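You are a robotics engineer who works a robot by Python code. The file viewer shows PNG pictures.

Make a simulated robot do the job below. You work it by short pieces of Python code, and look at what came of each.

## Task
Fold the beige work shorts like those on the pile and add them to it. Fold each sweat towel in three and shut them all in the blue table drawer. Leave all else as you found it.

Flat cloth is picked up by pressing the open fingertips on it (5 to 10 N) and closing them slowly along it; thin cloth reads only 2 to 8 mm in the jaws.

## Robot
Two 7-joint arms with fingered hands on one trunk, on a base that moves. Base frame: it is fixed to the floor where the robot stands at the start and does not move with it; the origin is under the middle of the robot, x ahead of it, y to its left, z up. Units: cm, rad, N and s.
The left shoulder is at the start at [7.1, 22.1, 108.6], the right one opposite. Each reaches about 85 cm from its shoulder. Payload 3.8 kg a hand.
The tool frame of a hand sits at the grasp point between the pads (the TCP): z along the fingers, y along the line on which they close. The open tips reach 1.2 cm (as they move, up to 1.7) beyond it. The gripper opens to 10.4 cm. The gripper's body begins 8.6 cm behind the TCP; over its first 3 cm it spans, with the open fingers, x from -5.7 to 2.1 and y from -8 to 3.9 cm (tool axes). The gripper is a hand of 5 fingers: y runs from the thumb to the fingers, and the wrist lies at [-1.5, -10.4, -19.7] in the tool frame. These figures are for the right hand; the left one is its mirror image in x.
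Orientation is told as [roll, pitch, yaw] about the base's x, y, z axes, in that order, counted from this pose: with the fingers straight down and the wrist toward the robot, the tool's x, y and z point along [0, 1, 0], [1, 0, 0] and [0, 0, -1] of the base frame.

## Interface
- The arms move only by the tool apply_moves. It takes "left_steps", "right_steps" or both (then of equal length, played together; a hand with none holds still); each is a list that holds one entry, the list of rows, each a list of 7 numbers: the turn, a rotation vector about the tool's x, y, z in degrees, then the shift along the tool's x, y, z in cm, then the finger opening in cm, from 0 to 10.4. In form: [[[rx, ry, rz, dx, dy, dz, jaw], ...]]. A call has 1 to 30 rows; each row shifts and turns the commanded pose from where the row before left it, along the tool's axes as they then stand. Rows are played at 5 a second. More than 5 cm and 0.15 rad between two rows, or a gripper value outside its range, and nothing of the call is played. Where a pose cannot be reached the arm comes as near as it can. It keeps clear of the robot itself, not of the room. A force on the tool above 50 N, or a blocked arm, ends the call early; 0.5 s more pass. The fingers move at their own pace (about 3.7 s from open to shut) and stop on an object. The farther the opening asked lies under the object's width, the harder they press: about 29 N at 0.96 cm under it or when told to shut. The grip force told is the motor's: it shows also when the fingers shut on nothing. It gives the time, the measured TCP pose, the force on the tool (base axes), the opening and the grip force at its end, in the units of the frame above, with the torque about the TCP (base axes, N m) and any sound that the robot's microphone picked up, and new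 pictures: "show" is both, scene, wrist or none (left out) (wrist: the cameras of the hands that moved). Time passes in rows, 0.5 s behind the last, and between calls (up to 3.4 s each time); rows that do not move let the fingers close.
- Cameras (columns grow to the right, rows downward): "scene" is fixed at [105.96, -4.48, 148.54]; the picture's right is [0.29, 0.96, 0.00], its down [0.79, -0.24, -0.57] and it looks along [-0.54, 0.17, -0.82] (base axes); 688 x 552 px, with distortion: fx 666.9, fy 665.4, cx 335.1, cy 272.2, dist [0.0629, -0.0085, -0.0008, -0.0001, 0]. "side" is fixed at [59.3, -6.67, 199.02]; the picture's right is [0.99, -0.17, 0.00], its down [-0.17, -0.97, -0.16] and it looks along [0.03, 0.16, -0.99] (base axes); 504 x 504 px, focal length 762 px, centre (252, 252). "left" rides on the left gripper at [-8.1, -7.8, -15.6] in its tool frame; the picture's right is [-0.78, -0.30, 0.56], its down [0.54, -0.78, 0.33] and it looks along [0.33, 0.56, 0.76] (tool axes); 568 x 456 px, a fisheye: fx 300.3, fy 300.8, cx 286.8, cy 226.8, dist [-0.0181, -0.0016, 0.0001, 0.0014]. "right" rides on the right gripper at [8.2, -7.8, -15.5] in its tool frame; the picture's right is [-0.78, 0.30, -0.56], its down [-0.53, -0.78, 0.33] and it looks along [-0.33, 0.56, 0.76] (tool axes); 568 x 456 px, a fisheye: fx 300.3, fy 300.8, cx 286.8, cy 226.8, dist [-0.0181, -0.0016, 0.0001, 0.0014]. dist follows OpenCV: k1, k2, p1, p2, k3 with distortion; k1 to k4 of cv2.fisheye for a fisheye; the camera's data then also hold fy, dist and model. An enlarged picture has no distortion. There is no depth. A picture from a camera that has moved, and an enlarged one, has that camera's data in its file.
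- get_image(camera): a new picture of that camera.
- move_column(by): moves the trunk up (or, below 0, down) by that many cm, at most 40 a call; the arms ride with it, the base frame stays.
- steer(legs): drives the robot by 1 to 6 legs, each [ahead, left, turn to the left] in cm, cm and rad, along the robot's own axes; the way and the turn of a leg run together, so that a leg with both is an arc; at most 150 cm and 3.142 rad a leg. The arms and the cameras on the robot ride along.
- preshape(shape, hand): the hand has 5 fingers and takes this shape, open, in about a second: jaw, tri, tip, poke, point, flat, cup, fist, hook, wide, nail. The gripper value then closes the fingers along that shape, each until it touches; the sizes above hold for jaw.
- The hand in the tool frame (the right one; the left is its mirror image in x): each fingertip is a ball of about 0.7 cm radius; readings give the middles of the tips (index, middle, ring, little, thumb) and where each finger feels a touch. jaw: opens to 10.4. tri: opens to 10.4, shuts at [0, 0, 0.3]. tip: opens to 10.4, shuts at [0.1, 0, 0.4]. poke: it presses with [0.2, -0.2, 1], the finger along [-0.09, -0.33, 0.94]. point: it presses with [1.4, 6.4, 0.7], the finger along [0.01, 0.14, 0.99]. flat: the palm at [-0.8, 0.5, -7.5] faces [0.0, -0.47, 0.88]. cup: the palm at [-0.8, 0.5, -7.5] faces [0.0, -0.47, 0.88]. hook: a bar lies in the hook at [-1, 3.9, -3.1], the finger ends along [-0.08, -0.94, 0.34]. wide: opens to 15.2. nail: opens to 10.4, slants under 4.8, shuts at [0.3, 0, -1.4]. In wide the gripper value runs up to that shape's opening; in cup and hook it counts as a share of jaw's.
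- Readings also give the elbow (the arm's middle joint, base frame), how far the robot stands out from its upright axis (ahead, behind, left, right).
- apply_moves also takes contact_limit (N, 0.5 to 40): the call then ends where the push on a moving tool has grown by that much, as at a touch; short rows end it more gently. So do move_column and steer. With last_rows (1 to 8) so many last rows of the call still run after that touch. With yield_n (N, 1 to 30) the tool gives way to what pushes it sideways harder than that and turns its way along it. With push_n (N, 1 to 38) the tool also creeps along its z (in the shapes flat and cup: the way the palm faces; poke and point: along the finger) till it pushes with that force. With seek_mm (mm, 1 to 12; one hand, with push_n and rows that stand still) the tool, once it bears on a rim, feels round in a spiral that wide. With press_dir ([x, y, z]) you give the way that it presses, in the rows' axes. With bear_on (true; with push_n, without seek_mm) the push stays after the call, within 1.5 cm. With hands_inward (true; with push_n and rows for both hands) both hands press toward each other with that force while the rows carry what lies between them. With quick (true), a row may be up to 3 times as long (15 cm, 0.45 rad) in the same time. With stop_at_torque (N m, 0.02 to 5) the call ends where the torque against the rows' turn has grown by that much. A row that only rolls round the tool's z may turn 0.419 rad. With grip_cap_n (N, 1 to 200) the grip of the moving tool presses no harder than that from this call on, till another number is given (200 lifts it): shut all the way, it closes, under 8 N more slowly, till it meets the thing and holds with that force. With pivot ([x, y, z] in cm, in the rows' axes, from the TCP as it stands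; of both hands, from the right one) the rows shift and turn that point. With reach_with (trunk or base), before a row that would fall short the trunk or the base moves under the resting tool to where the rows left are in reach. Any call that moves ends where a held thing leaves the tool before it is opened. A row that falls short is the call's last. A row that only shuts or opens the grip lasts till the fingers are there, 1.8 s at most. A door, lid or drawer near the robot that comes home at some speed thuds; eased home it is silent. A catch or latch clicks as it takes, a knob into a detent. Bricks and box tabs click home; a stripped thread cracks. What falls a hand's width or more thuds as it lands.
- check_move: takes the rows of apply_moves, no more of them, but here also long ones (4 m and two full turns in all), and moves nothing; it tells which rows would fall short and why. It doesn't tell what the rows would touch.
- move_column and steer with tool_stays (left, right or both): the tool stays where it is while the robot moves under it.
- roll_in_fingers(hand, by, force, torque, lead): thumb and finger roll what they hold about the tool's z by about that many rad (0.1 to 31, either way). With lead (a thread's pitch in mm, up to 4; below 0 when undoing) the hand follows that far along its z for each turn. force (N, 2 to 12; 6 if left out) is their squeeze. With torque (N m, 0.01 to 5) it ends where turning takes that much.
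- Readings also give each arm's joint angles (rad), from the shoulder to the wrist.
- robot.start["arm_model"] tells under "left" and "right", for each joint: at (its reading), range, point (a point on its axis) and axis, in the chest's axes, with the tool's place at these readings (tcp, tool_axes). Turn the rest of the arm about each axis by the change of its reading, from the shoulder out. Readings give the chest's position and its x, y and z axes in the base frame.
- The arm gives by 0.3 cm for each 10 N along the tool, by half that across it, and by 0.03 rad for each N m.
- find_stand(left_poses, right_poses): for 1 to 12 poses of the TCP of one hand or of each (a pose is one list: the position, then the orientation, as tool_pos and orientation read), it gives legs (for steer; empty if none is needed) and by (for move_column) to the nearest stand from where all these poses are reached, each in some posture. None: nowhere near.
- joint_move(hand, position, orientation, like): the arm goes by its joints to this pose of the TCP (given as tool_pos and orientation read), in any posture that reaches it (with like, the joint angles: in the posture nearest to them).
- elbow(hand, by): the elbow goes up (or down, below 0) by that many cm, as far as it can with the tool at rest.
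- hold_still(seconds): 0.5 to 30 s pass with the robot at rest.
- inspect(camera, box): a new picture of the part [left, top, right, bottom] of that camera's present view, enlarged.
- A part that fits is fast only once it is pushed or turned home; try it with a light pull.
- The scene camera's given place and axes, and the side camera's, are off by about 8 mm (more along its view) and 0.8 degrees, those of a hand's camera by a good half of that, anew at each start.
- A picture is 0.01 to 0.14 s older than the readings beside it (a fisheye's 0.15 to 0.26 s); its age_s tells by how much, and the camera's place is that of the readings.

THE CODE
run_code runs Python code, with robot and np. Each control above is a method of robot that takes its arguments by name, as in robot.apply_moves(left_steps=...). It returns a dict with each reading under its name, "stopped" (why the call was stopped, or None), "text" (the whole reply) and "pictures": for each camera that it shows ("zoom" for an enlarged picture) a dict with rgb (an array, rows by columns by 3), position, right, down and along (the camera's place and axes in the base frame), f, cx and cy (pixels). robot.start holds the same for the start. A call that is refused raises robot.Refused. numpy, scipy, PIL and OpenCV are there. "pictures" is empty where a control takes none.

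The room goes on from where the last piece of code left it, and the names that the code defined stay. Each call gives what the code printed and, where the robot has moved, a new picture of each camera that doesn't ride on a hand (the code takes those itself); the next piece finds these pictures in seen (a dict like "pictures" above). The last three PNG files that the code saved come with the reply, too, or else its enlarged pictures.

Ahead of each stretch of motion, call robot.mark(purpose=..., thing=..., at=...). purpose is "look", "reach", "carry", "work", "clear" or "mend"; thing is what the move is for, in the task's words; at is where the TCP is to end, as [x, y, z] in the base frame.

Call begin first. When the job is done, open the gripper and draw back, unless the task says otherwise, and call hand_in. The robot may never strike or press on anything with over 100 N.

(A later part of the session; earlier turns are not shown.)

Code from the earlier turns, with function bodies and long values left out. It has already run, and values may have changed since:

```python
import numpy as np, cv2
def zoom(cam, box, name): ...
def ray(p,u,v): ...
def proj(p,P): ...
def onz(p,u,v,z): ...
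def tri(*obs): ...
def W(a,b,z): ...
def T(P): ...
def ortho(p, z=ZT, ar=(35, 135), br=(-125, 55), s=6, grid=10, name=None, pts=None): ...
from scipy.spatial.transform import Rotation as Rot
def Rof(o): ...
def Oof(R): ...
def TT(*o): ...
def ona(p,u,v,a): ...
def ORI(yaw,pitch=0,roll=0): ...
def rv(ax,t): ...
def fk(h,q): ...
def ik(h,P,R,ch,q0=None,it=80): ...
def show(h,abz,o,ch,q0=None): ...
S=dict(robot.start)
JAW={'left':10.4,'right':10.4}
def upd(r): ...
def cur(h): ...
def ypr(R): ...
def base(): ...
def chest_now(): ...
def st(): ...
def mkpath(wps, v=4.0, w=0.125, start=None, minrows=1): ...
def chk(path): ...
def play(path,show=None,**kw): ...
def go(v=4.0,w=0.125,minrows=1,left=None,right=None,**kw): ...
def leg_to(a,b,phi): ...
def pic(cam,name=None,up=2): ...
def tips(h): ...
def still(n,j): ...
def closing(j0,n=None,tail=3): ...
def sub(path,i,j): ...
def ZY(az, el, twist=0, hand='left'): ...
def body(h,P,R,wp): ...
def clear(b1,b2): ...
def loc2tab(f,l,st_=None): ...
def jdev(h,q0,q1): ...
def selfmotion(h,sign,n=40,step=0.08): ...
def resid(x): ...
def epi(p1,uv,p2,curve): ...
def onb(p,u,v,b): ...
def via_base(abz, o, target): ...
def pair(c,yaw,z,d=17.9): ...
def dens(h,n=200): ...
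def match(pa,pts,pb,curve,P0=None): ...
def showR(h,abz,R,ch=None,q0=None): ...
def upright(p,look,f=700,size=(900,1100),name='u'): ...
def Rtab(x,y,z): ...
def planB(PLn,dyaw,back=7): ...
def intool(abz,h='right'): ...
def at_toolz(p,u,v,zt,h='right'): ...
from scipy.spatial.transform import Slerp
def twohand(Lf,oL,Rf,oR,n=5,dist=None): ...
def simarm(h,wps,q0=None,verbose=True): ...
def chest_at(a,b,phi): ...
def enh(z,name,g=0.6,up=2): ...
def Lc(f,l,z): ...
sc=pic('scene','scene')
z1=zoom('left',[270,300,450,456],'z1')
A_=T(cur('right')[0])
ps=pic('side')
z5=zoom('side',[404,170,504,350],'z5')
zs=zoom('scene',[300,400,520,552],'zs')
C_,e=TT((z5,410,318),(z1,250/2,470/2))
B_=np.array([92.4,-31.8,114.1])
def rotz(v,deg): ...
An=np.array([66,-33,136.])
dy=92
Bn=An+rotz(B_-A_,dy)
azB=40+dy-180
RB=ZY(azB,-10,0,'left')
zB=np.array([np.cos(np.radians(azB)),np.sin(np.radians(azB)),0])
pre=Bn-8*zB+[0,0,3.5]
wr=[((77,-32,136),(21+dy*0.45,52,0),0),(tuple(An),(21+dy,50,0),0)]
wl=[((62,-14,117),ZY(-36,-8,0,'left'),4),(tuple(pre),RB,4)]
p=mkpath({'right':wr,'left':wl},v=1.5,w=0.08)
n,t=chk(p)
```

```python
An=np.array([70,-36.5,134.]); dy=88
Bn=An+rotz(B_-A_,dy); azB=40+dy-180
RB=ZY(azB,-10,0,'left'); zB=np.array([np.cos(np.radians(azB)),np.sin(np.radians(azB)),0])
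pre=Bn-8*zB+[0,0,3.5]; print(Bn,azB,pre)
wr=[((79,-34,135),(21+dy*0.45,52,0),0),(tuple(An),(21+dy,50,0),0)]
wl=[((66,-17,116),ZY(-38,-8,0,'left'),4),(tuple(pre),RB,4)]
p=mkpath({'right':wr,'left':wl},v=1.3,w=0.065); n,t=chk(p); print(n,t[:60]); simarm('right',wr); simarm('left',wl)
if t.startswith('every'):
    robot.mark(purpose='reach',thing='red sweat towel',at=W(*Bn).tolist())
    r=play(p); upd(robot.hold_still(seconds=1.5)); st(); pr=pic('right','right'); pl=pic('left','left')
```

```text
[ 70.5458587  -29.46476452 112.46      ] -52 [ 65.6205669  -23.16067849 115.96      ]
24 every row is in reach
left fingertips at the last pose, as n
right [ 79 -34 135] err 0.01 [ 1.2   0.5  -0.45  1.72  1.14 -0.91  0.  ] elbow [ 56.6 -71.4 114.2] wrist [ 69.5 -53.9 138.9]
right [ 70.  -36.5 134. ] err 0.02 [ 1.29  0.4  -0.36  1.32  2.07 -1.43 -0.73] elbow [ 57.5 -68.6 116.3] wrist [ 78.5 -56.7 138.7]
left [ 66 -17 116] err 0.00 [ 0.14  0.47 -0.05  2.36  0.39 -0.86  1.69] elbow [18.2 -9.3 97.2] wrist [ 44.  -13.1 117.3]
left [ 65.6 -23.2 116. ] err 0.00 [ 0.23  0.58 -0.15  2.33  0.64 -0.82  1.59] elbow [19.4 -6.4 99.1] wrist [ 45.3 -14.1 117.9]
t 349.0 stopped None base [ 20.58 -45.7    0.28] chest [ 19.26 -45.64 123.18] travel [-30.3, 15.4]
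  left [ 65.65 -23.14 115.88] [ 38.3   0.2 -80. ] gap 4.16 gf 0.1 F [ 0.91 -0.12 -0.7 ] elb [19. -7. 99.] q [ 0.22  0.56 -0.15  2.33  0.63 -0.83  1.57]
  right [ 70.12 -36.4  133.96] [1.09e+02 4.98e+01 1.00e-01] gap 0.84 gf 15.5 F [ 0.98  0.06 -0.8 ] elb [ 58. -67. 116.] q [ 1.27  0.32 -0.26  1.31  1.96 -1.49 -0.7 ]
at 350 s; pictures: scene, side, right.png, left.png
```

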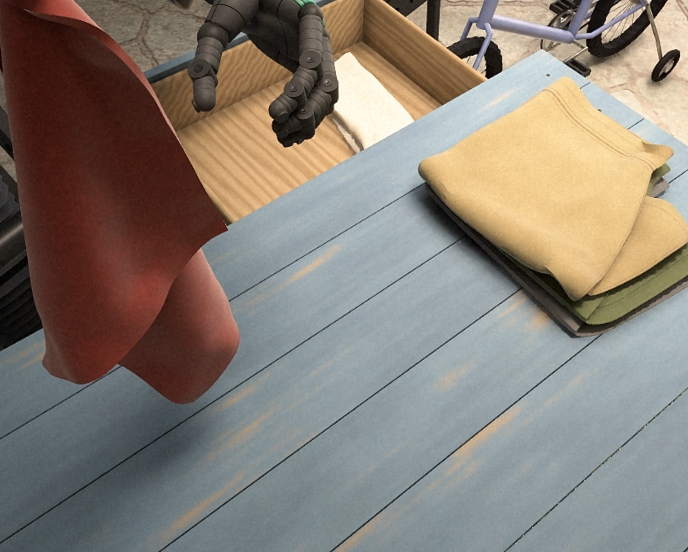

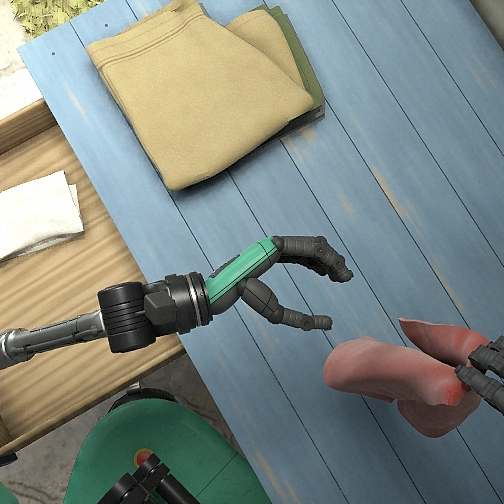

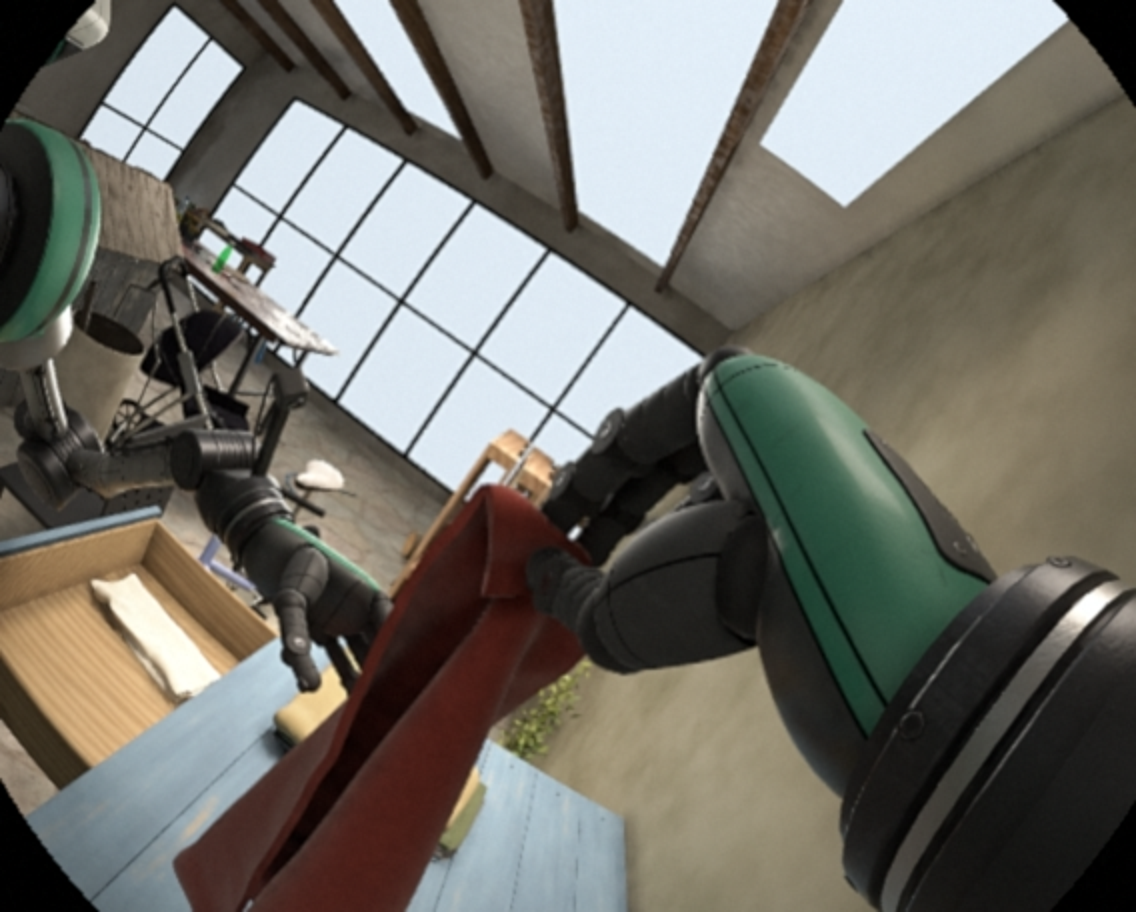

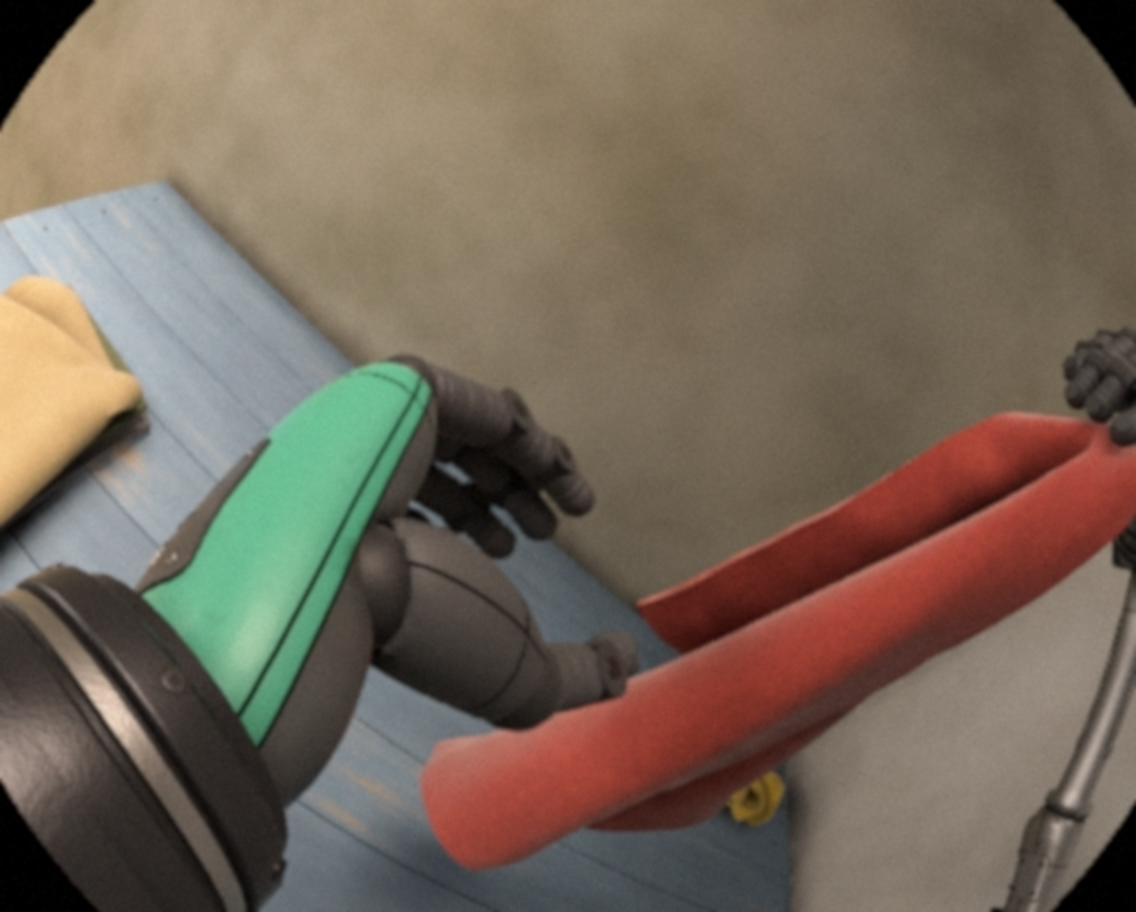

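```python
sc=pic('scene'); ps=pic('side'); pl=pic('left')
z5=zoom('side',[290,230,504,444],'z5'); zs=zoom('scene',[100,60,340,330],'zs'); z1=zoom('left',[260,220,440,380],'z1'); enh(zs,'zs',0.8,1)
print(TT((seen['scene'],228,229),(seen['side'],399,319),(pl,638/2,604/2)))
```

```text
(array([ 71.08, -29.27, 112.45]), [0.32, 0.15, 0.46])
at 351 s; pictures: z5.png, z1.png, zs.png
```

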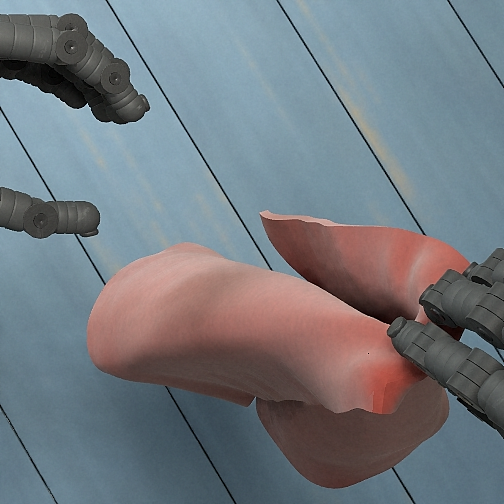

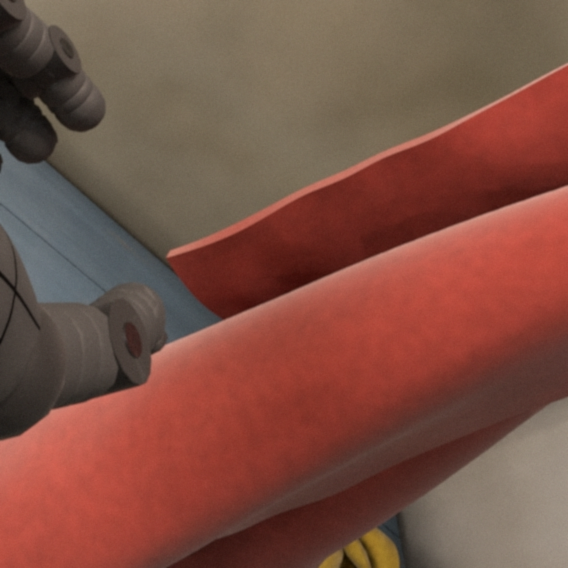

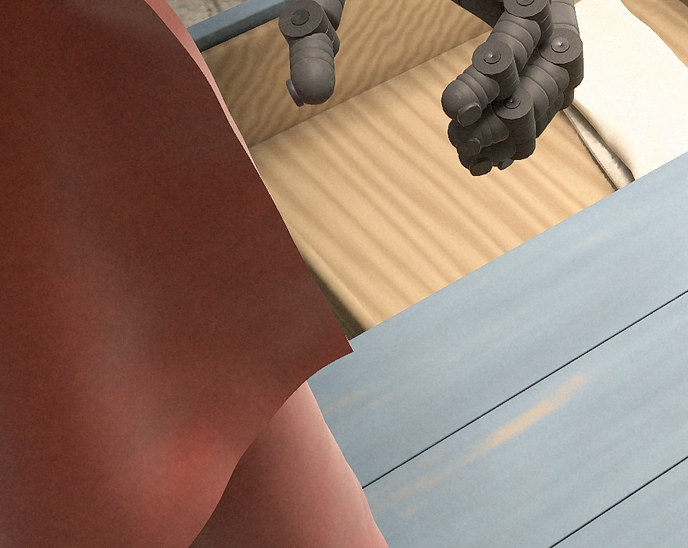

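```python
Bc,e=TT((zs,352,351),(z5,260,213),(z1,167,257)); print(Bc,e)
print('long edge'); match(zs,np.array([(325,365),(305,382),(280,410),(255,440)]),z5,np.array([(260,213),(266,235),(280,255),(300,275),(330,295),(360,310)]),Bc)
print('short edge'); match(z1,np.array([(210,240),(260,215),(310,187),(380,157)]),z5,np.array([(260,213),(280,217),(305,217),(340,224),(380,227),(410,230)]),Bc)
for i,uv in ((0,(122,105)),(4,(85,217))): print(i,T(onz(z5,*uv,tips('left')[i][2])),tips('left')[i])
for uv in [(190,243),(230,260),(280,272),(330,295)]: print('flute',T(onz(z5,*uv,105)),T(onz(z5,*uv,115)))
```

```text
[ 71.13 -29.59 112.28] [0.33, 0.06, 0.37]
long edge
[650 730] [([536.0, 476.0], [70.9, -30.9, 112.3], 1.3)]
[610 764] [([557.0, 506.0], [71.0, -31.7, 112.1], 2.2)]
[560 820] [([593.0, 543.0], [71.3, -32.9, 111.9], 3.4)]
[510 880] [([641.0, 577.0], [71.8, -34.2, 111.9], 4.7)]
short edge
[420 480] [([520.0, 426.0], [70.9, -29.5, 114.1], 1.8), ([568.0, 434.0], [71.9, -30.2, 113.4], 1.5), ([579.0, 434.0], [72.2, -30.3, 113.3], 1.6), ([589.0, 434.0], [72.4, -30.5, 113.1], 1.8), ([601.0, 434.0], [72.7, -30.6, 113.0], 2.0)]
[520 430] [([520.0, 426.0], [70.4, -29.4, 116.3], 4.1), ([568.0, 434.0], [71.4, -30.1, 115.7], 3.5), ([580.0, 434.0], [71.7, -30.3, 115.6], 3.4), ([591.0, 434.0], [71.9, -30.4, 115.5], 3.4), ([603.0, 434.0], [72.2, -30.6, 115.3], 3.4)]
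[620 374] [([520.0, 426.0], [70.0, -29.3, 118.3], 6.1), ([568.0, 434.0], [71.0, -30.0, 117.8], 5.6), ([580.0, 434.0], [71.2, -30.1, 117.7], 5.5), ([592.0, 434.0], [71.5, -30.3, 117.6], 5.4), ([604.0, 434.0], [71.8, -30.4, 117.5], 5.3)]
[760 314] [([520.0, 426.0], [69.5, -29.3, 120.6], 8.5), ([563.0, 434.0], [70.3, -29.9, 120.3], 8.1), ([575.0, 434.0], [70.6, -30.0, 120.2], 8.0), ([588.0, 434.0], [70.8, -30.2, 120.2], 7.9), ([598.0, 434.0], [71.0, -30.3, 120.1], 7.9)]
0 [ 67.4  -22.05 116.34] [ 68.16 -21.87 116.34]
4 [ 63.3  -25.65 115.86] [ 63.63 -25.11 115.86]
flute [ 68.66 -29.4  105.  ] [ 67.03 -29.12 115.  ]
flute [ 70.01 -31.19 105.  ] [ 68.24 -30.73 115.  ]
flute [ 71.94 -33.02 105.  ] [ 69.96 -32.36 115.  ]
flute [ 73.57 -35.33 105.  ] [ 71.41 -34.42 115.  ]
at 351 s; pictures: none, as the robot has not moved
```

```python
wl=[((70.6,-26.3,115.2),ZY(-68,-10,0,'left'),3.2),((71.5,-29,114.9),ZY(-72,-10,0,'left'),3.2),((72.1,-31.8,114.6),ZY(-73,-10,0,'left'),3.2)]
p=mkpath({'left':wl},v=[1.0,0.9,0.7],w=0.07); n,t=chk(p); print(n,t[:60]); simarm('left',wl)
if t.startswith('every'):
    r=play(p); st()
z5=zoom('side',[320,250,504,434],'z5'); zs=zoom('scene',[100,90,340,330],'zs'); z1=zoom('left',[220,200,420,380],'z1'); enh(zs,'zs',0.8,1)
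```

```text
14 every row is in reach
left fingertips at the last pose, as n
left [ 70.6 -26.3 115.2] err 0.01 [ 0.53  0.65 -0.38  2.    1.14 -0.67  1.23] elbow [ 25.1  -3.6 102.8] wrist [ 53.5 -12.  117.2]
left [ 71.5 -29.  114.9] err 0.01 [ 0.59  0.6  -0.45  1.94  1.2  -0.68  1.15] elbow [ 27.1  -4.5 102.8] wrist [ 55.5 -13.5 116.8]
left [ 72.1 -31.8 114.6] err 0.00 [ 0.62  0.54 -0.5   1.92  1.13 -0.68  1.19] elbow [ 28.5  -5.8 102.3] wrist [ 56.4 -16.  116.6]
t 353.7 stopped None base [ 20.58 -45.7    0.28] chest [ 19.27 -45.65 123.2 ] travel [-30.3, 15.4]
  left [ 72.03 -31.8  114.65] [ 17.1  -0.2 -80.3] gap 3.32 gf 0.1 F [ 0.46 -0.49 -0.3 ] elb [ 28.  -6. 102.] q [ 0.59  0.51 -0.47  1.93  1.12 -0.7   1.18]
  right [ 70.06 -36.4  134.  ] [1.09e+02 4.98e+01 1.00e-01] gap 0.84 gf 15.8 F [ 1.08  0.03 -0.6 ] elb [ 58. -67. 116.] q [ 1.27  0.33 -0.26  1.31  1.96 -1.49 -0.7 ]
at 354 s; pictures: scene, side, z5.png, z1.png, zs.png
```

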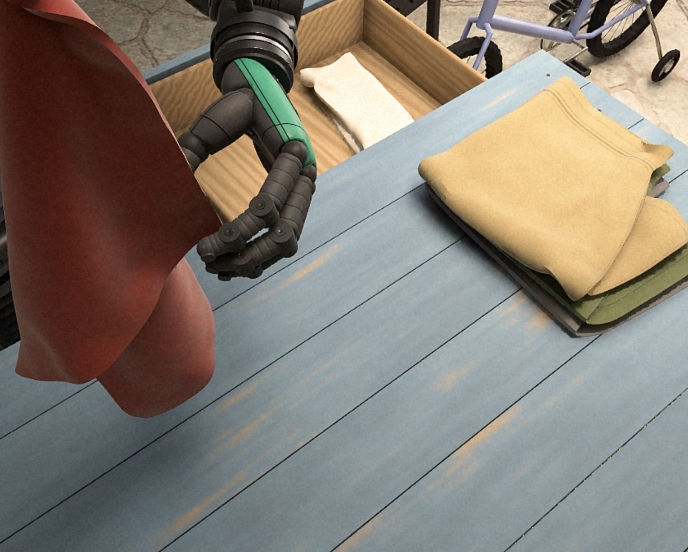

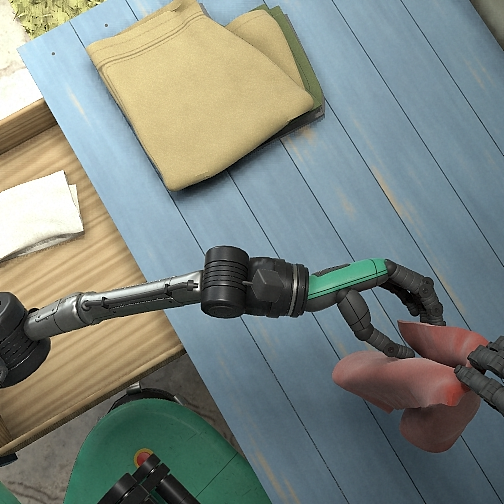

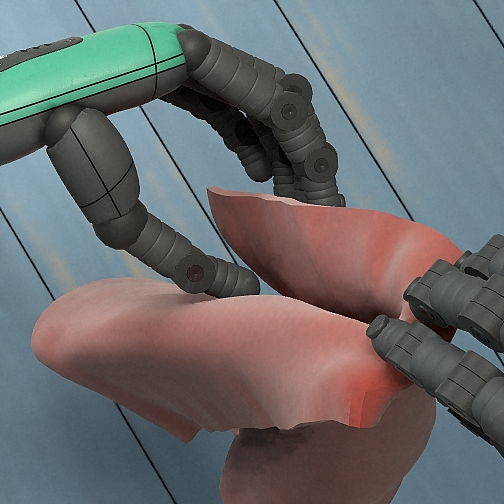

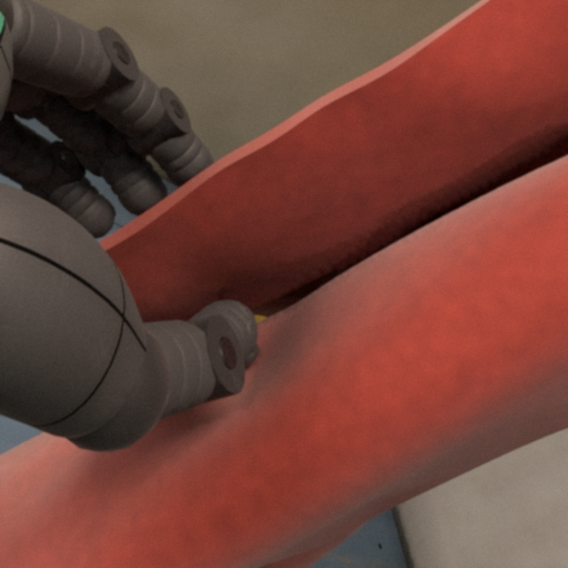

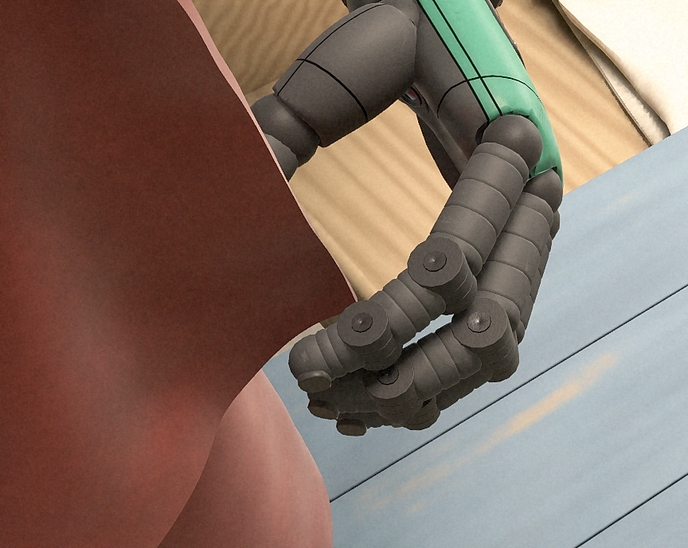

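```python
rows=[[0,0,0,0,-0.1 if i<5 else 0,0.08 if i<5 else 0,j] for i,j in enumerate(np.linspace(3.2,0,8)[1:])]+still(3,0)
r=upd(robot.apply_moves(left_steps=[np.array(rows).round(3).tolist()],grip_cap_n=16)); JAW['left']=0; st(); print(S['left_fingertips'],S.get('left_touch'))
z5=zoom('side',[340,270,484,414],'z5'); zs=zoom('scene',[120,140,300,300],'zs'); z1=zoom('left',[230,210,380,350],'z1'); enh(zs,'zs',0.8,1)
```

```text
t 357.4 stopped None base [ 20.58 -45.7    0.28] chest [ 19.26 -45.64 123.2 ] travel [-30.3, 15.4]
  left [ 71.7  -32.34 114.62] [ 16.6  -0.2 -80.3] gap 0.86 gf 15.6 F [ 0.57  0.11 -0.6 ] elb [ 28.  -7. 102.] q [ 0.59  0.51 -0.48  1.94  1.11 -0.7   1.18]
  right [ 70.08 -36.4  134.  ] [1.09e+02 4.98e+01 1.00e-01] gap 0.84 gf 16.3 F [ 0.89  0.1  -0.7 ] elb [ 58. -67. 116.] q [ 1.27  0.33 -0.26  1.31  1.96 -1.49 -0.7 ]
[[-0.69, 0.93, 0.39], [1.13, 0.79, 0.2], [2.84, 0.62, 0.0], [4.26, 0.81, -1.15], [-0.13, -0.5, -0.08]] [[-0.75, 0.93, -1.4], None, [2.78, 0.62, -1.11], [4.34, 0.78, -1.41], [-0.08, -0.11, -0.8]]
at 358 s; pictures: scene, side, z5.png, z1.png, zs.png
```

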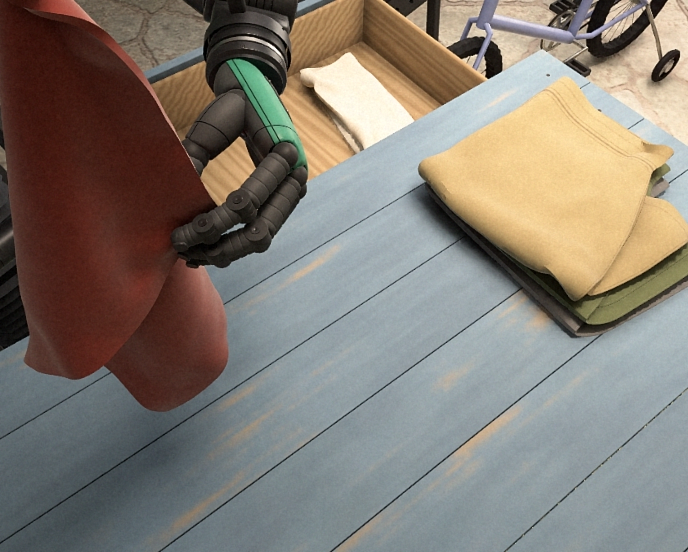

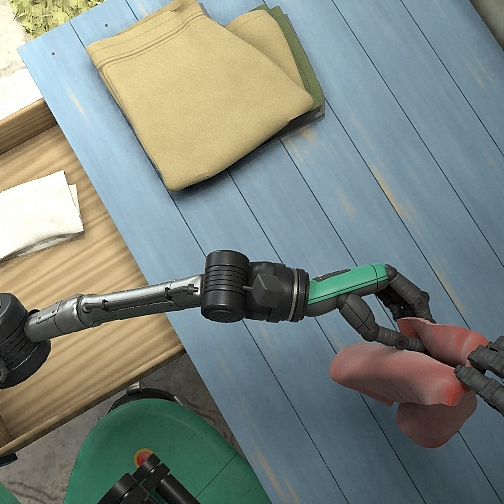

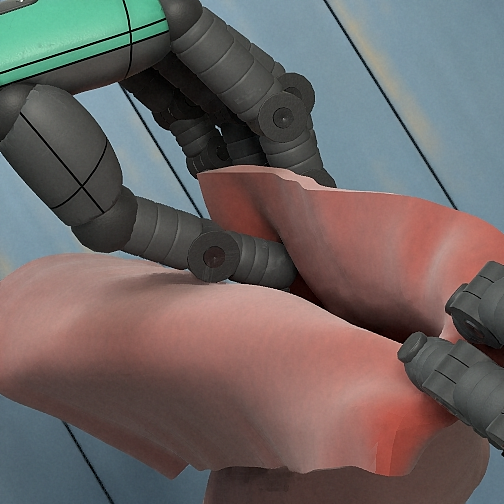

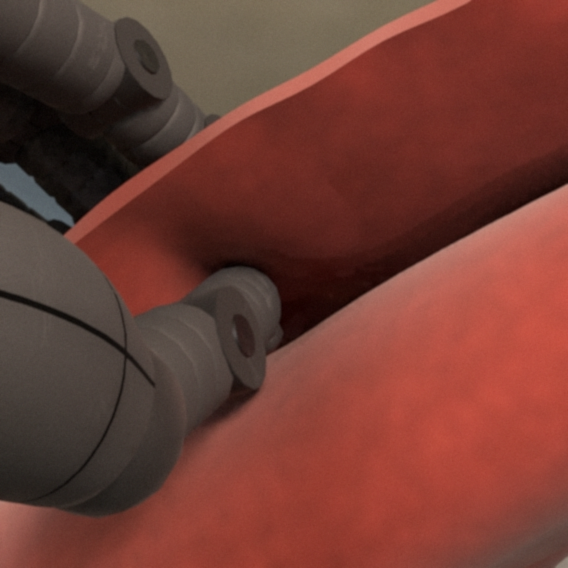

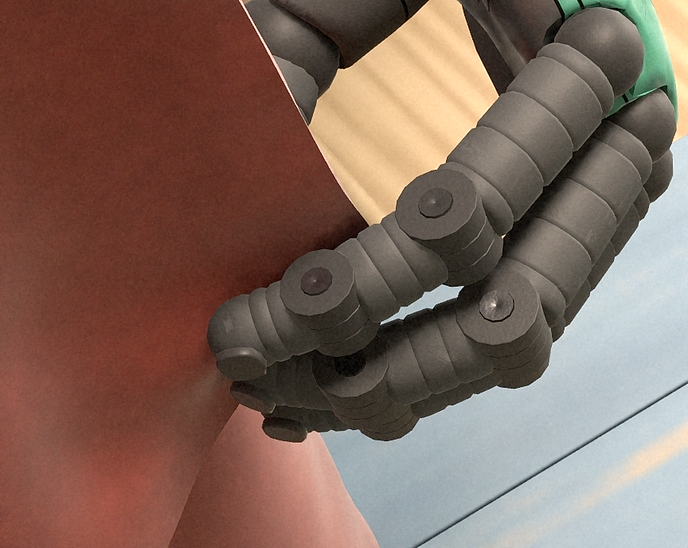

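```python
sl=Slerp([0,1],Rot.from_matrix([cur('left')[1],ORI(5,45,-15)]))
wl=[((75,-26,122),sl(0.35).as_matrix(),0),((79,-23,131),sl(0.8).as_matrix(),0)]
wr=[((70.5,-38,130),(98,50,0),0),((73.5,-36,121),(82,50,0),0)]
p=mkpath({'left':wl,'right':wr},v=1.6,w=0.09); n,t=chk(p); print(n,t[:40],np.linalg.norm(p['left'][1]-p['right'][1],axis=1).round(1)); simarm('left',wl); simarm('right',wr)
if t.startswith('every'):
    robot.mark(purpose='carry',thing='red sweat towel',at=W(79,-23,131).tolist())
    r=play(p); st()
    pl=pic('left','left'); pr=pic('right','right')
```

```text
13 every row is in reach
left fingertips at [19.9 19.  18.2 17.4 16.6 15.9 15.3 14.8 14.5 14.3 14.4 15.  15.9 17.3]
left [ 75 -26 122] err 0.01 [ 0.89  0.59 -0.49  1.87  1.01 -0.87  1.04] elbow [ 32.4  -3.3 108. ] wrist [ 57.4 -13.2 127.1]
left [ 79 -23 131] err 0.03 [ 1.26  0.55 -0.64  1.73  0.78 -1.    0.81] elbow [ 37.3  -3.2 115.8] wrist [ 58.8 -15.7 137.4]
right [ 70.5 -38.  130. ] err 0.01 [ 1.06  0.44 -0.22  1.58  1.87 -1.32 -0.63] elbow [ 55.4 -70.7 110.8] wrist [ 75.  -59.4 134.7]
right [ 73.5 -36.  121. ] err 0.00 [ 0.78  0.48 -0.25  1.78  1.63 -1.03 -0.6 ] elbow [ 51.2 -73.  105.1] wrist [ 72.  -57.8 125.7]
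t 361.7 stopped None base [ 20.58 -45.7    0.28] chest [ 19.31 -45.61 123.08] travel [-30.3, 15.4]
  left [ 78.91 -23.04 131.06] [ 12.9  37.6 -31.3] gap 0.41 gf 16.3 F [ 0.93 -0.66 -0.9 ] elb [ 37.  -3. 116.] q [ 1.27  0.55 -0.64  1.74  0.78 -1.    0.81]
  right [ 73.48 -35.94 120.99] [81.7 50.3  0.3] gap 0.81 gf 15.9 F [ 1.02  0.16 -0.1 ] elb [ 51. -73. 105.] q [ 0.78  0.48 -0.25  1.78  1.63 -1.03 -0.6 ]
at 362 s; pictures: scene, side, left.png, right.png
```

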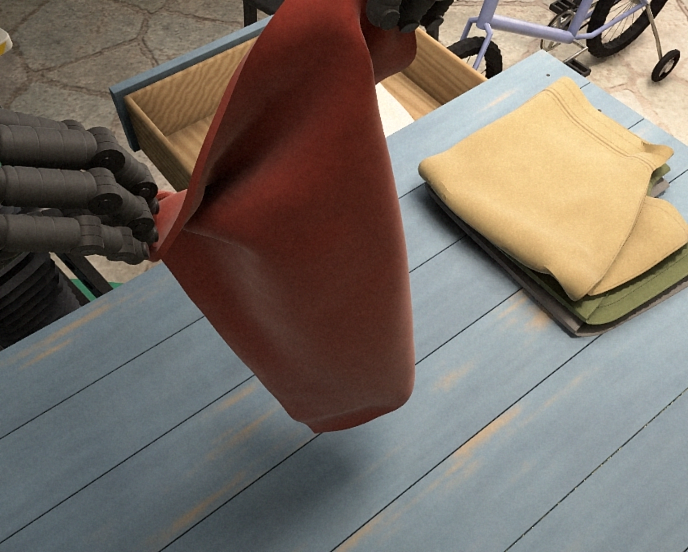

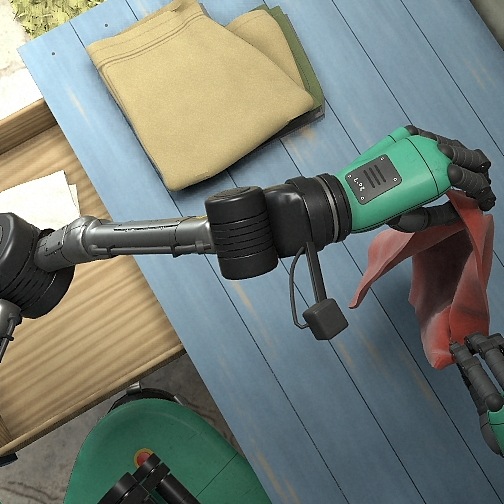

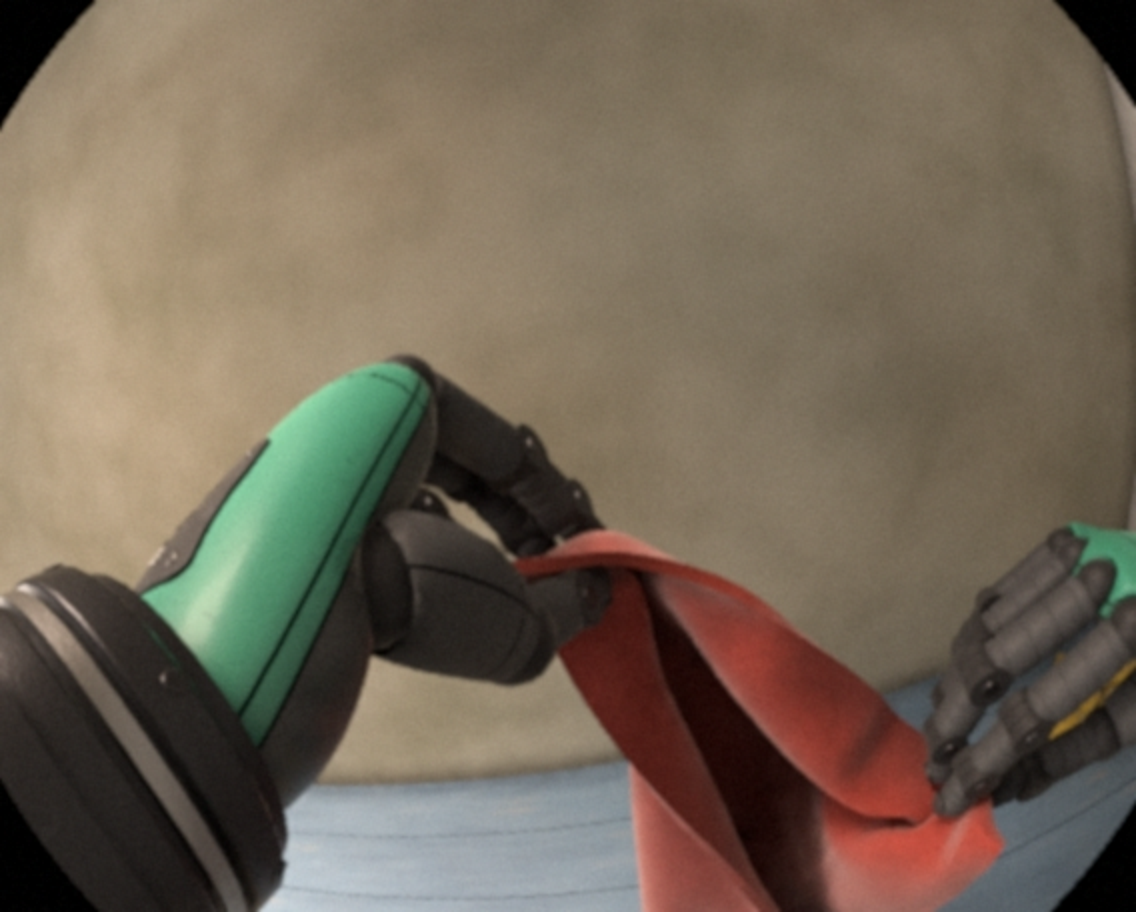

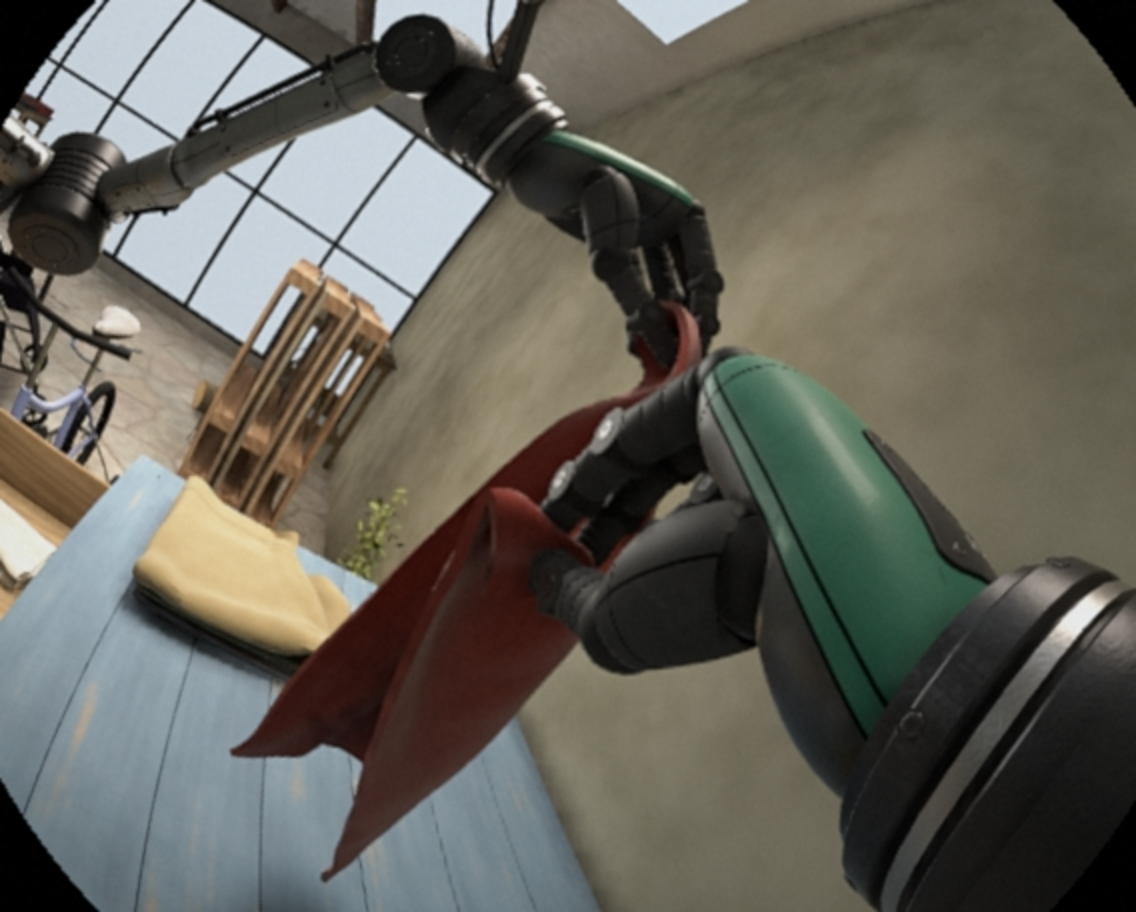

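```python
RA=ZY(62,-10,0,'right'); sr=Slerp([0,1],Rot.from_matrix([cur('right')[1],RA]))
wr=[((73.4,-36.6,121.4),None,3.0),((73,-41,123),sr(0.1).as_matrix(),4),((73,-43,120),sr(0.6).as_matrix(),4),((74,-41,116.5),RA,4)]
wl=[((79,-23,131.3),None,0),((80,-22.5,133),(10,41,-24),0),((81.5,-23,134.7),(6,44,-17),0),((82,-23,135),(5,45,-15),0)]
p=mkpath({'left':wl,'right':wr},v=[0.16,1.6,1.6,1.6],w=0.12); n,t=chk(p); print(n,t[:40]); simarm('right',wr)
if t.startswith('every'):
    robot.mark(purpose='reach',thing='red sweat towel',at=W(80,-30,114).tolist())
    r=play(p); upd(robot.hold_still(seconds=1.5)); st()
    pl=pic('left','left'); pr=pic('right','right')
```

```text
22 every row is in reach
left fingertips at
Traceback (most recent call last):
  File "code157", line 4, in <module>
    p=mkpath({'left':wl,'right':wr},v=[0.16,1.6,1.6,1.6],w=0.12); n,t=chk(p); print(n,t[:40]); simarm('right',wr)
                                                                                               ~~~~~~^^^^^^^^^^^^
  File "code124", line 8, in simarm
    q,err,wp=ik(h,W(*abz),o if np.ndim(o)==2 else ORI(*o),ch,q)
                                                  ~~~^^^^
TypeError: ORI() argument after * must be an iterable, not NoneType
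at 366 s; pictures: scene, side
```

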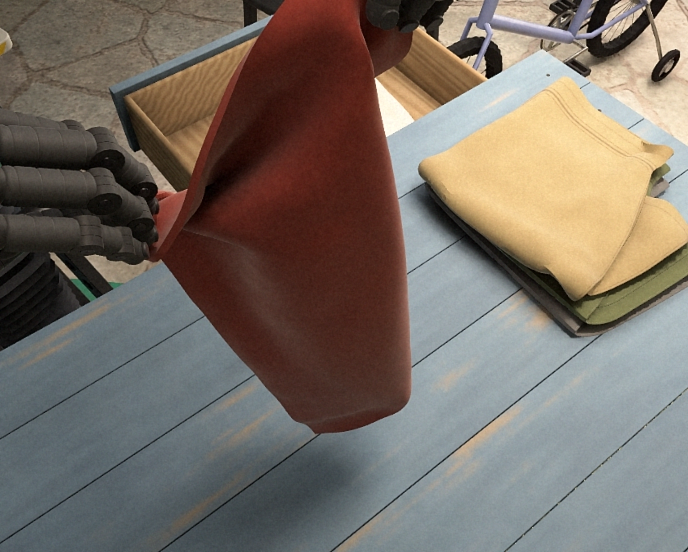

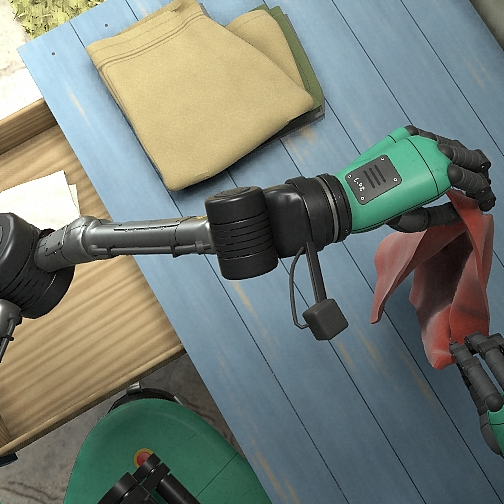

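```python
simarm('right',wr[1:])
robot.mark(purpose='reach',thing='red sweat towel',at=W(80,-30,114).tolist())
r=play(p); upd(robot.hold_still(seconds=1.5)); st()
pl=pic('left','left'); pr=pic('right','right')
```

```text
right [ 73 -41 123] err 0.00 [ 0.66  0.57 -0.11  1.9   1.66 -0.98 -0.42] elbow [ 49.2 -76.3 104.1] wrist [ 69.8 -62.9 126. ]
right [ 73 -43 120] err 0.00 [ 0.25  0.49 -0.02  2.27  0.81 -0.69  0.82] elbow [ 40.3 -76.8  98. ] wrist [ 60.4 -61.4 119.2]
right [ 74.  -41.  116.5] err 0.00 [ 0.18 -0.11 -0.13  2.35 -0.01 -1.05  1.38] elbow [ 34.2 -60.6  94.4] wrist [ 55.5 -53.5 118.4]
t 372.6 stopped None base [ 20.58 -45.7    0.28] chest [ 19.28 -45.62 123.14] travel [-30.3, 15.4]
  left [ 82.01 -23.01 134.98] [  4.8  44.8 -15.3] gap 0.38 gf 16.5 F [ 0.88 -0.22 -0.3 ] elb [ 40.  -5. 119.] q [ 1.42  0.47 -0.73  1.59  0.67 -0.99  0.66]
  right [ 74.03 -41.02 116.52] [-27.9   0.2  80.1] gap 3.73 gf 0.0 F [ 0.86  0.32 -0.6 ] elb [ 36. -66.  94.] q [ 0.21  0.08 -0.19  2.35 -0.01 -1.04  1.58]
at 373 s; pictures: scene, side, left.png, right.png
```

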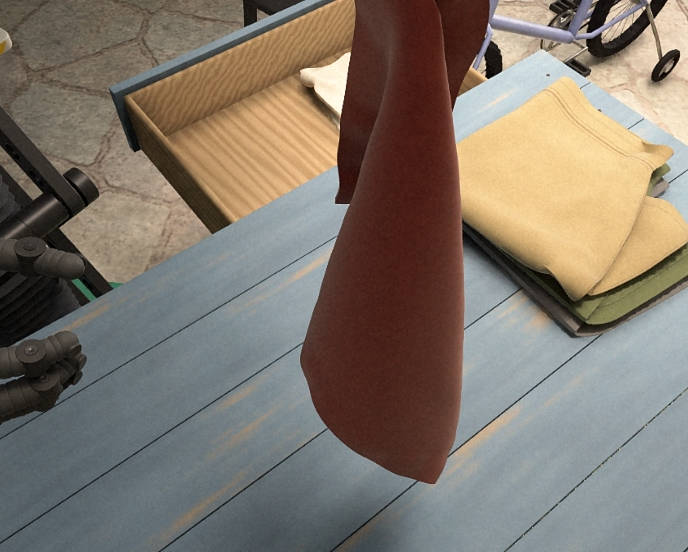

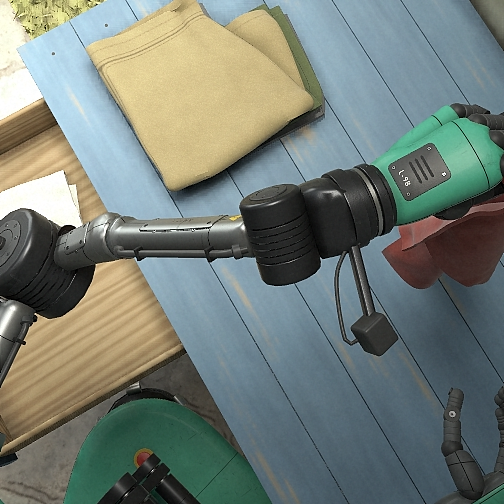

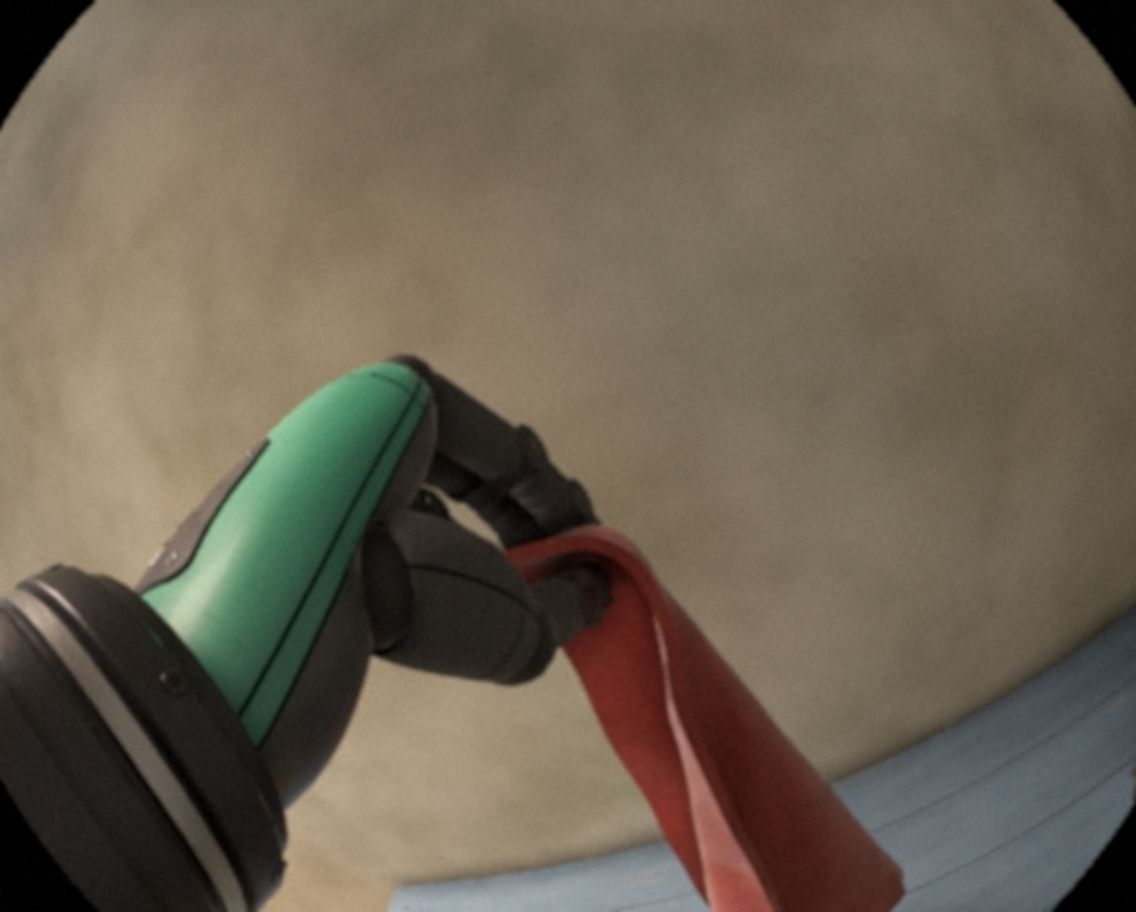

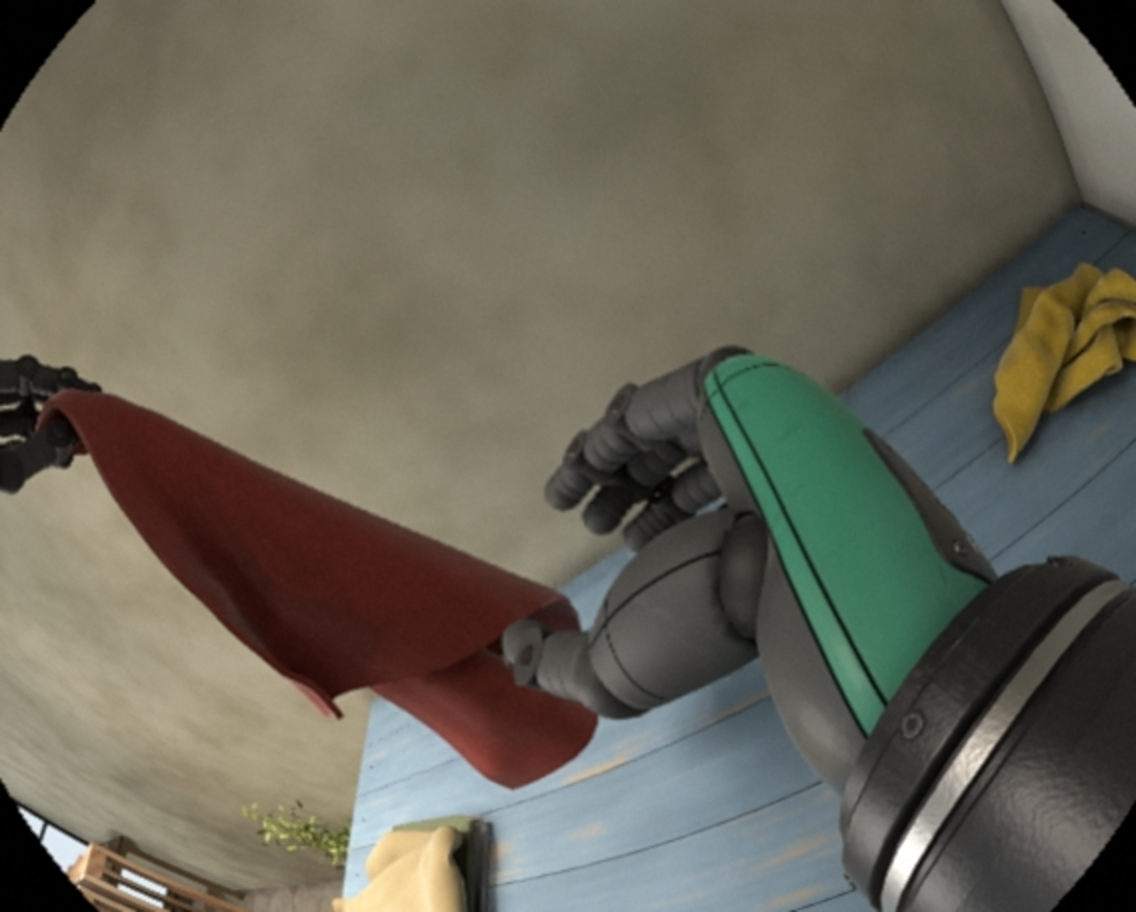

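```python
z5=zoom('side',[360,190,504,334],'z5'); zs=zoom('scene',[290,80,450,240],'zs'); z1=zoom('right',[90,270,250,400],'z1'); enh(zs,'zs',0.8,1); enh(z1,'z1',0.8,2); enh(z5,'z5',0.9,2)
```

```text
at 373 s; pictures: zs.png, z1.png, z5.png
```

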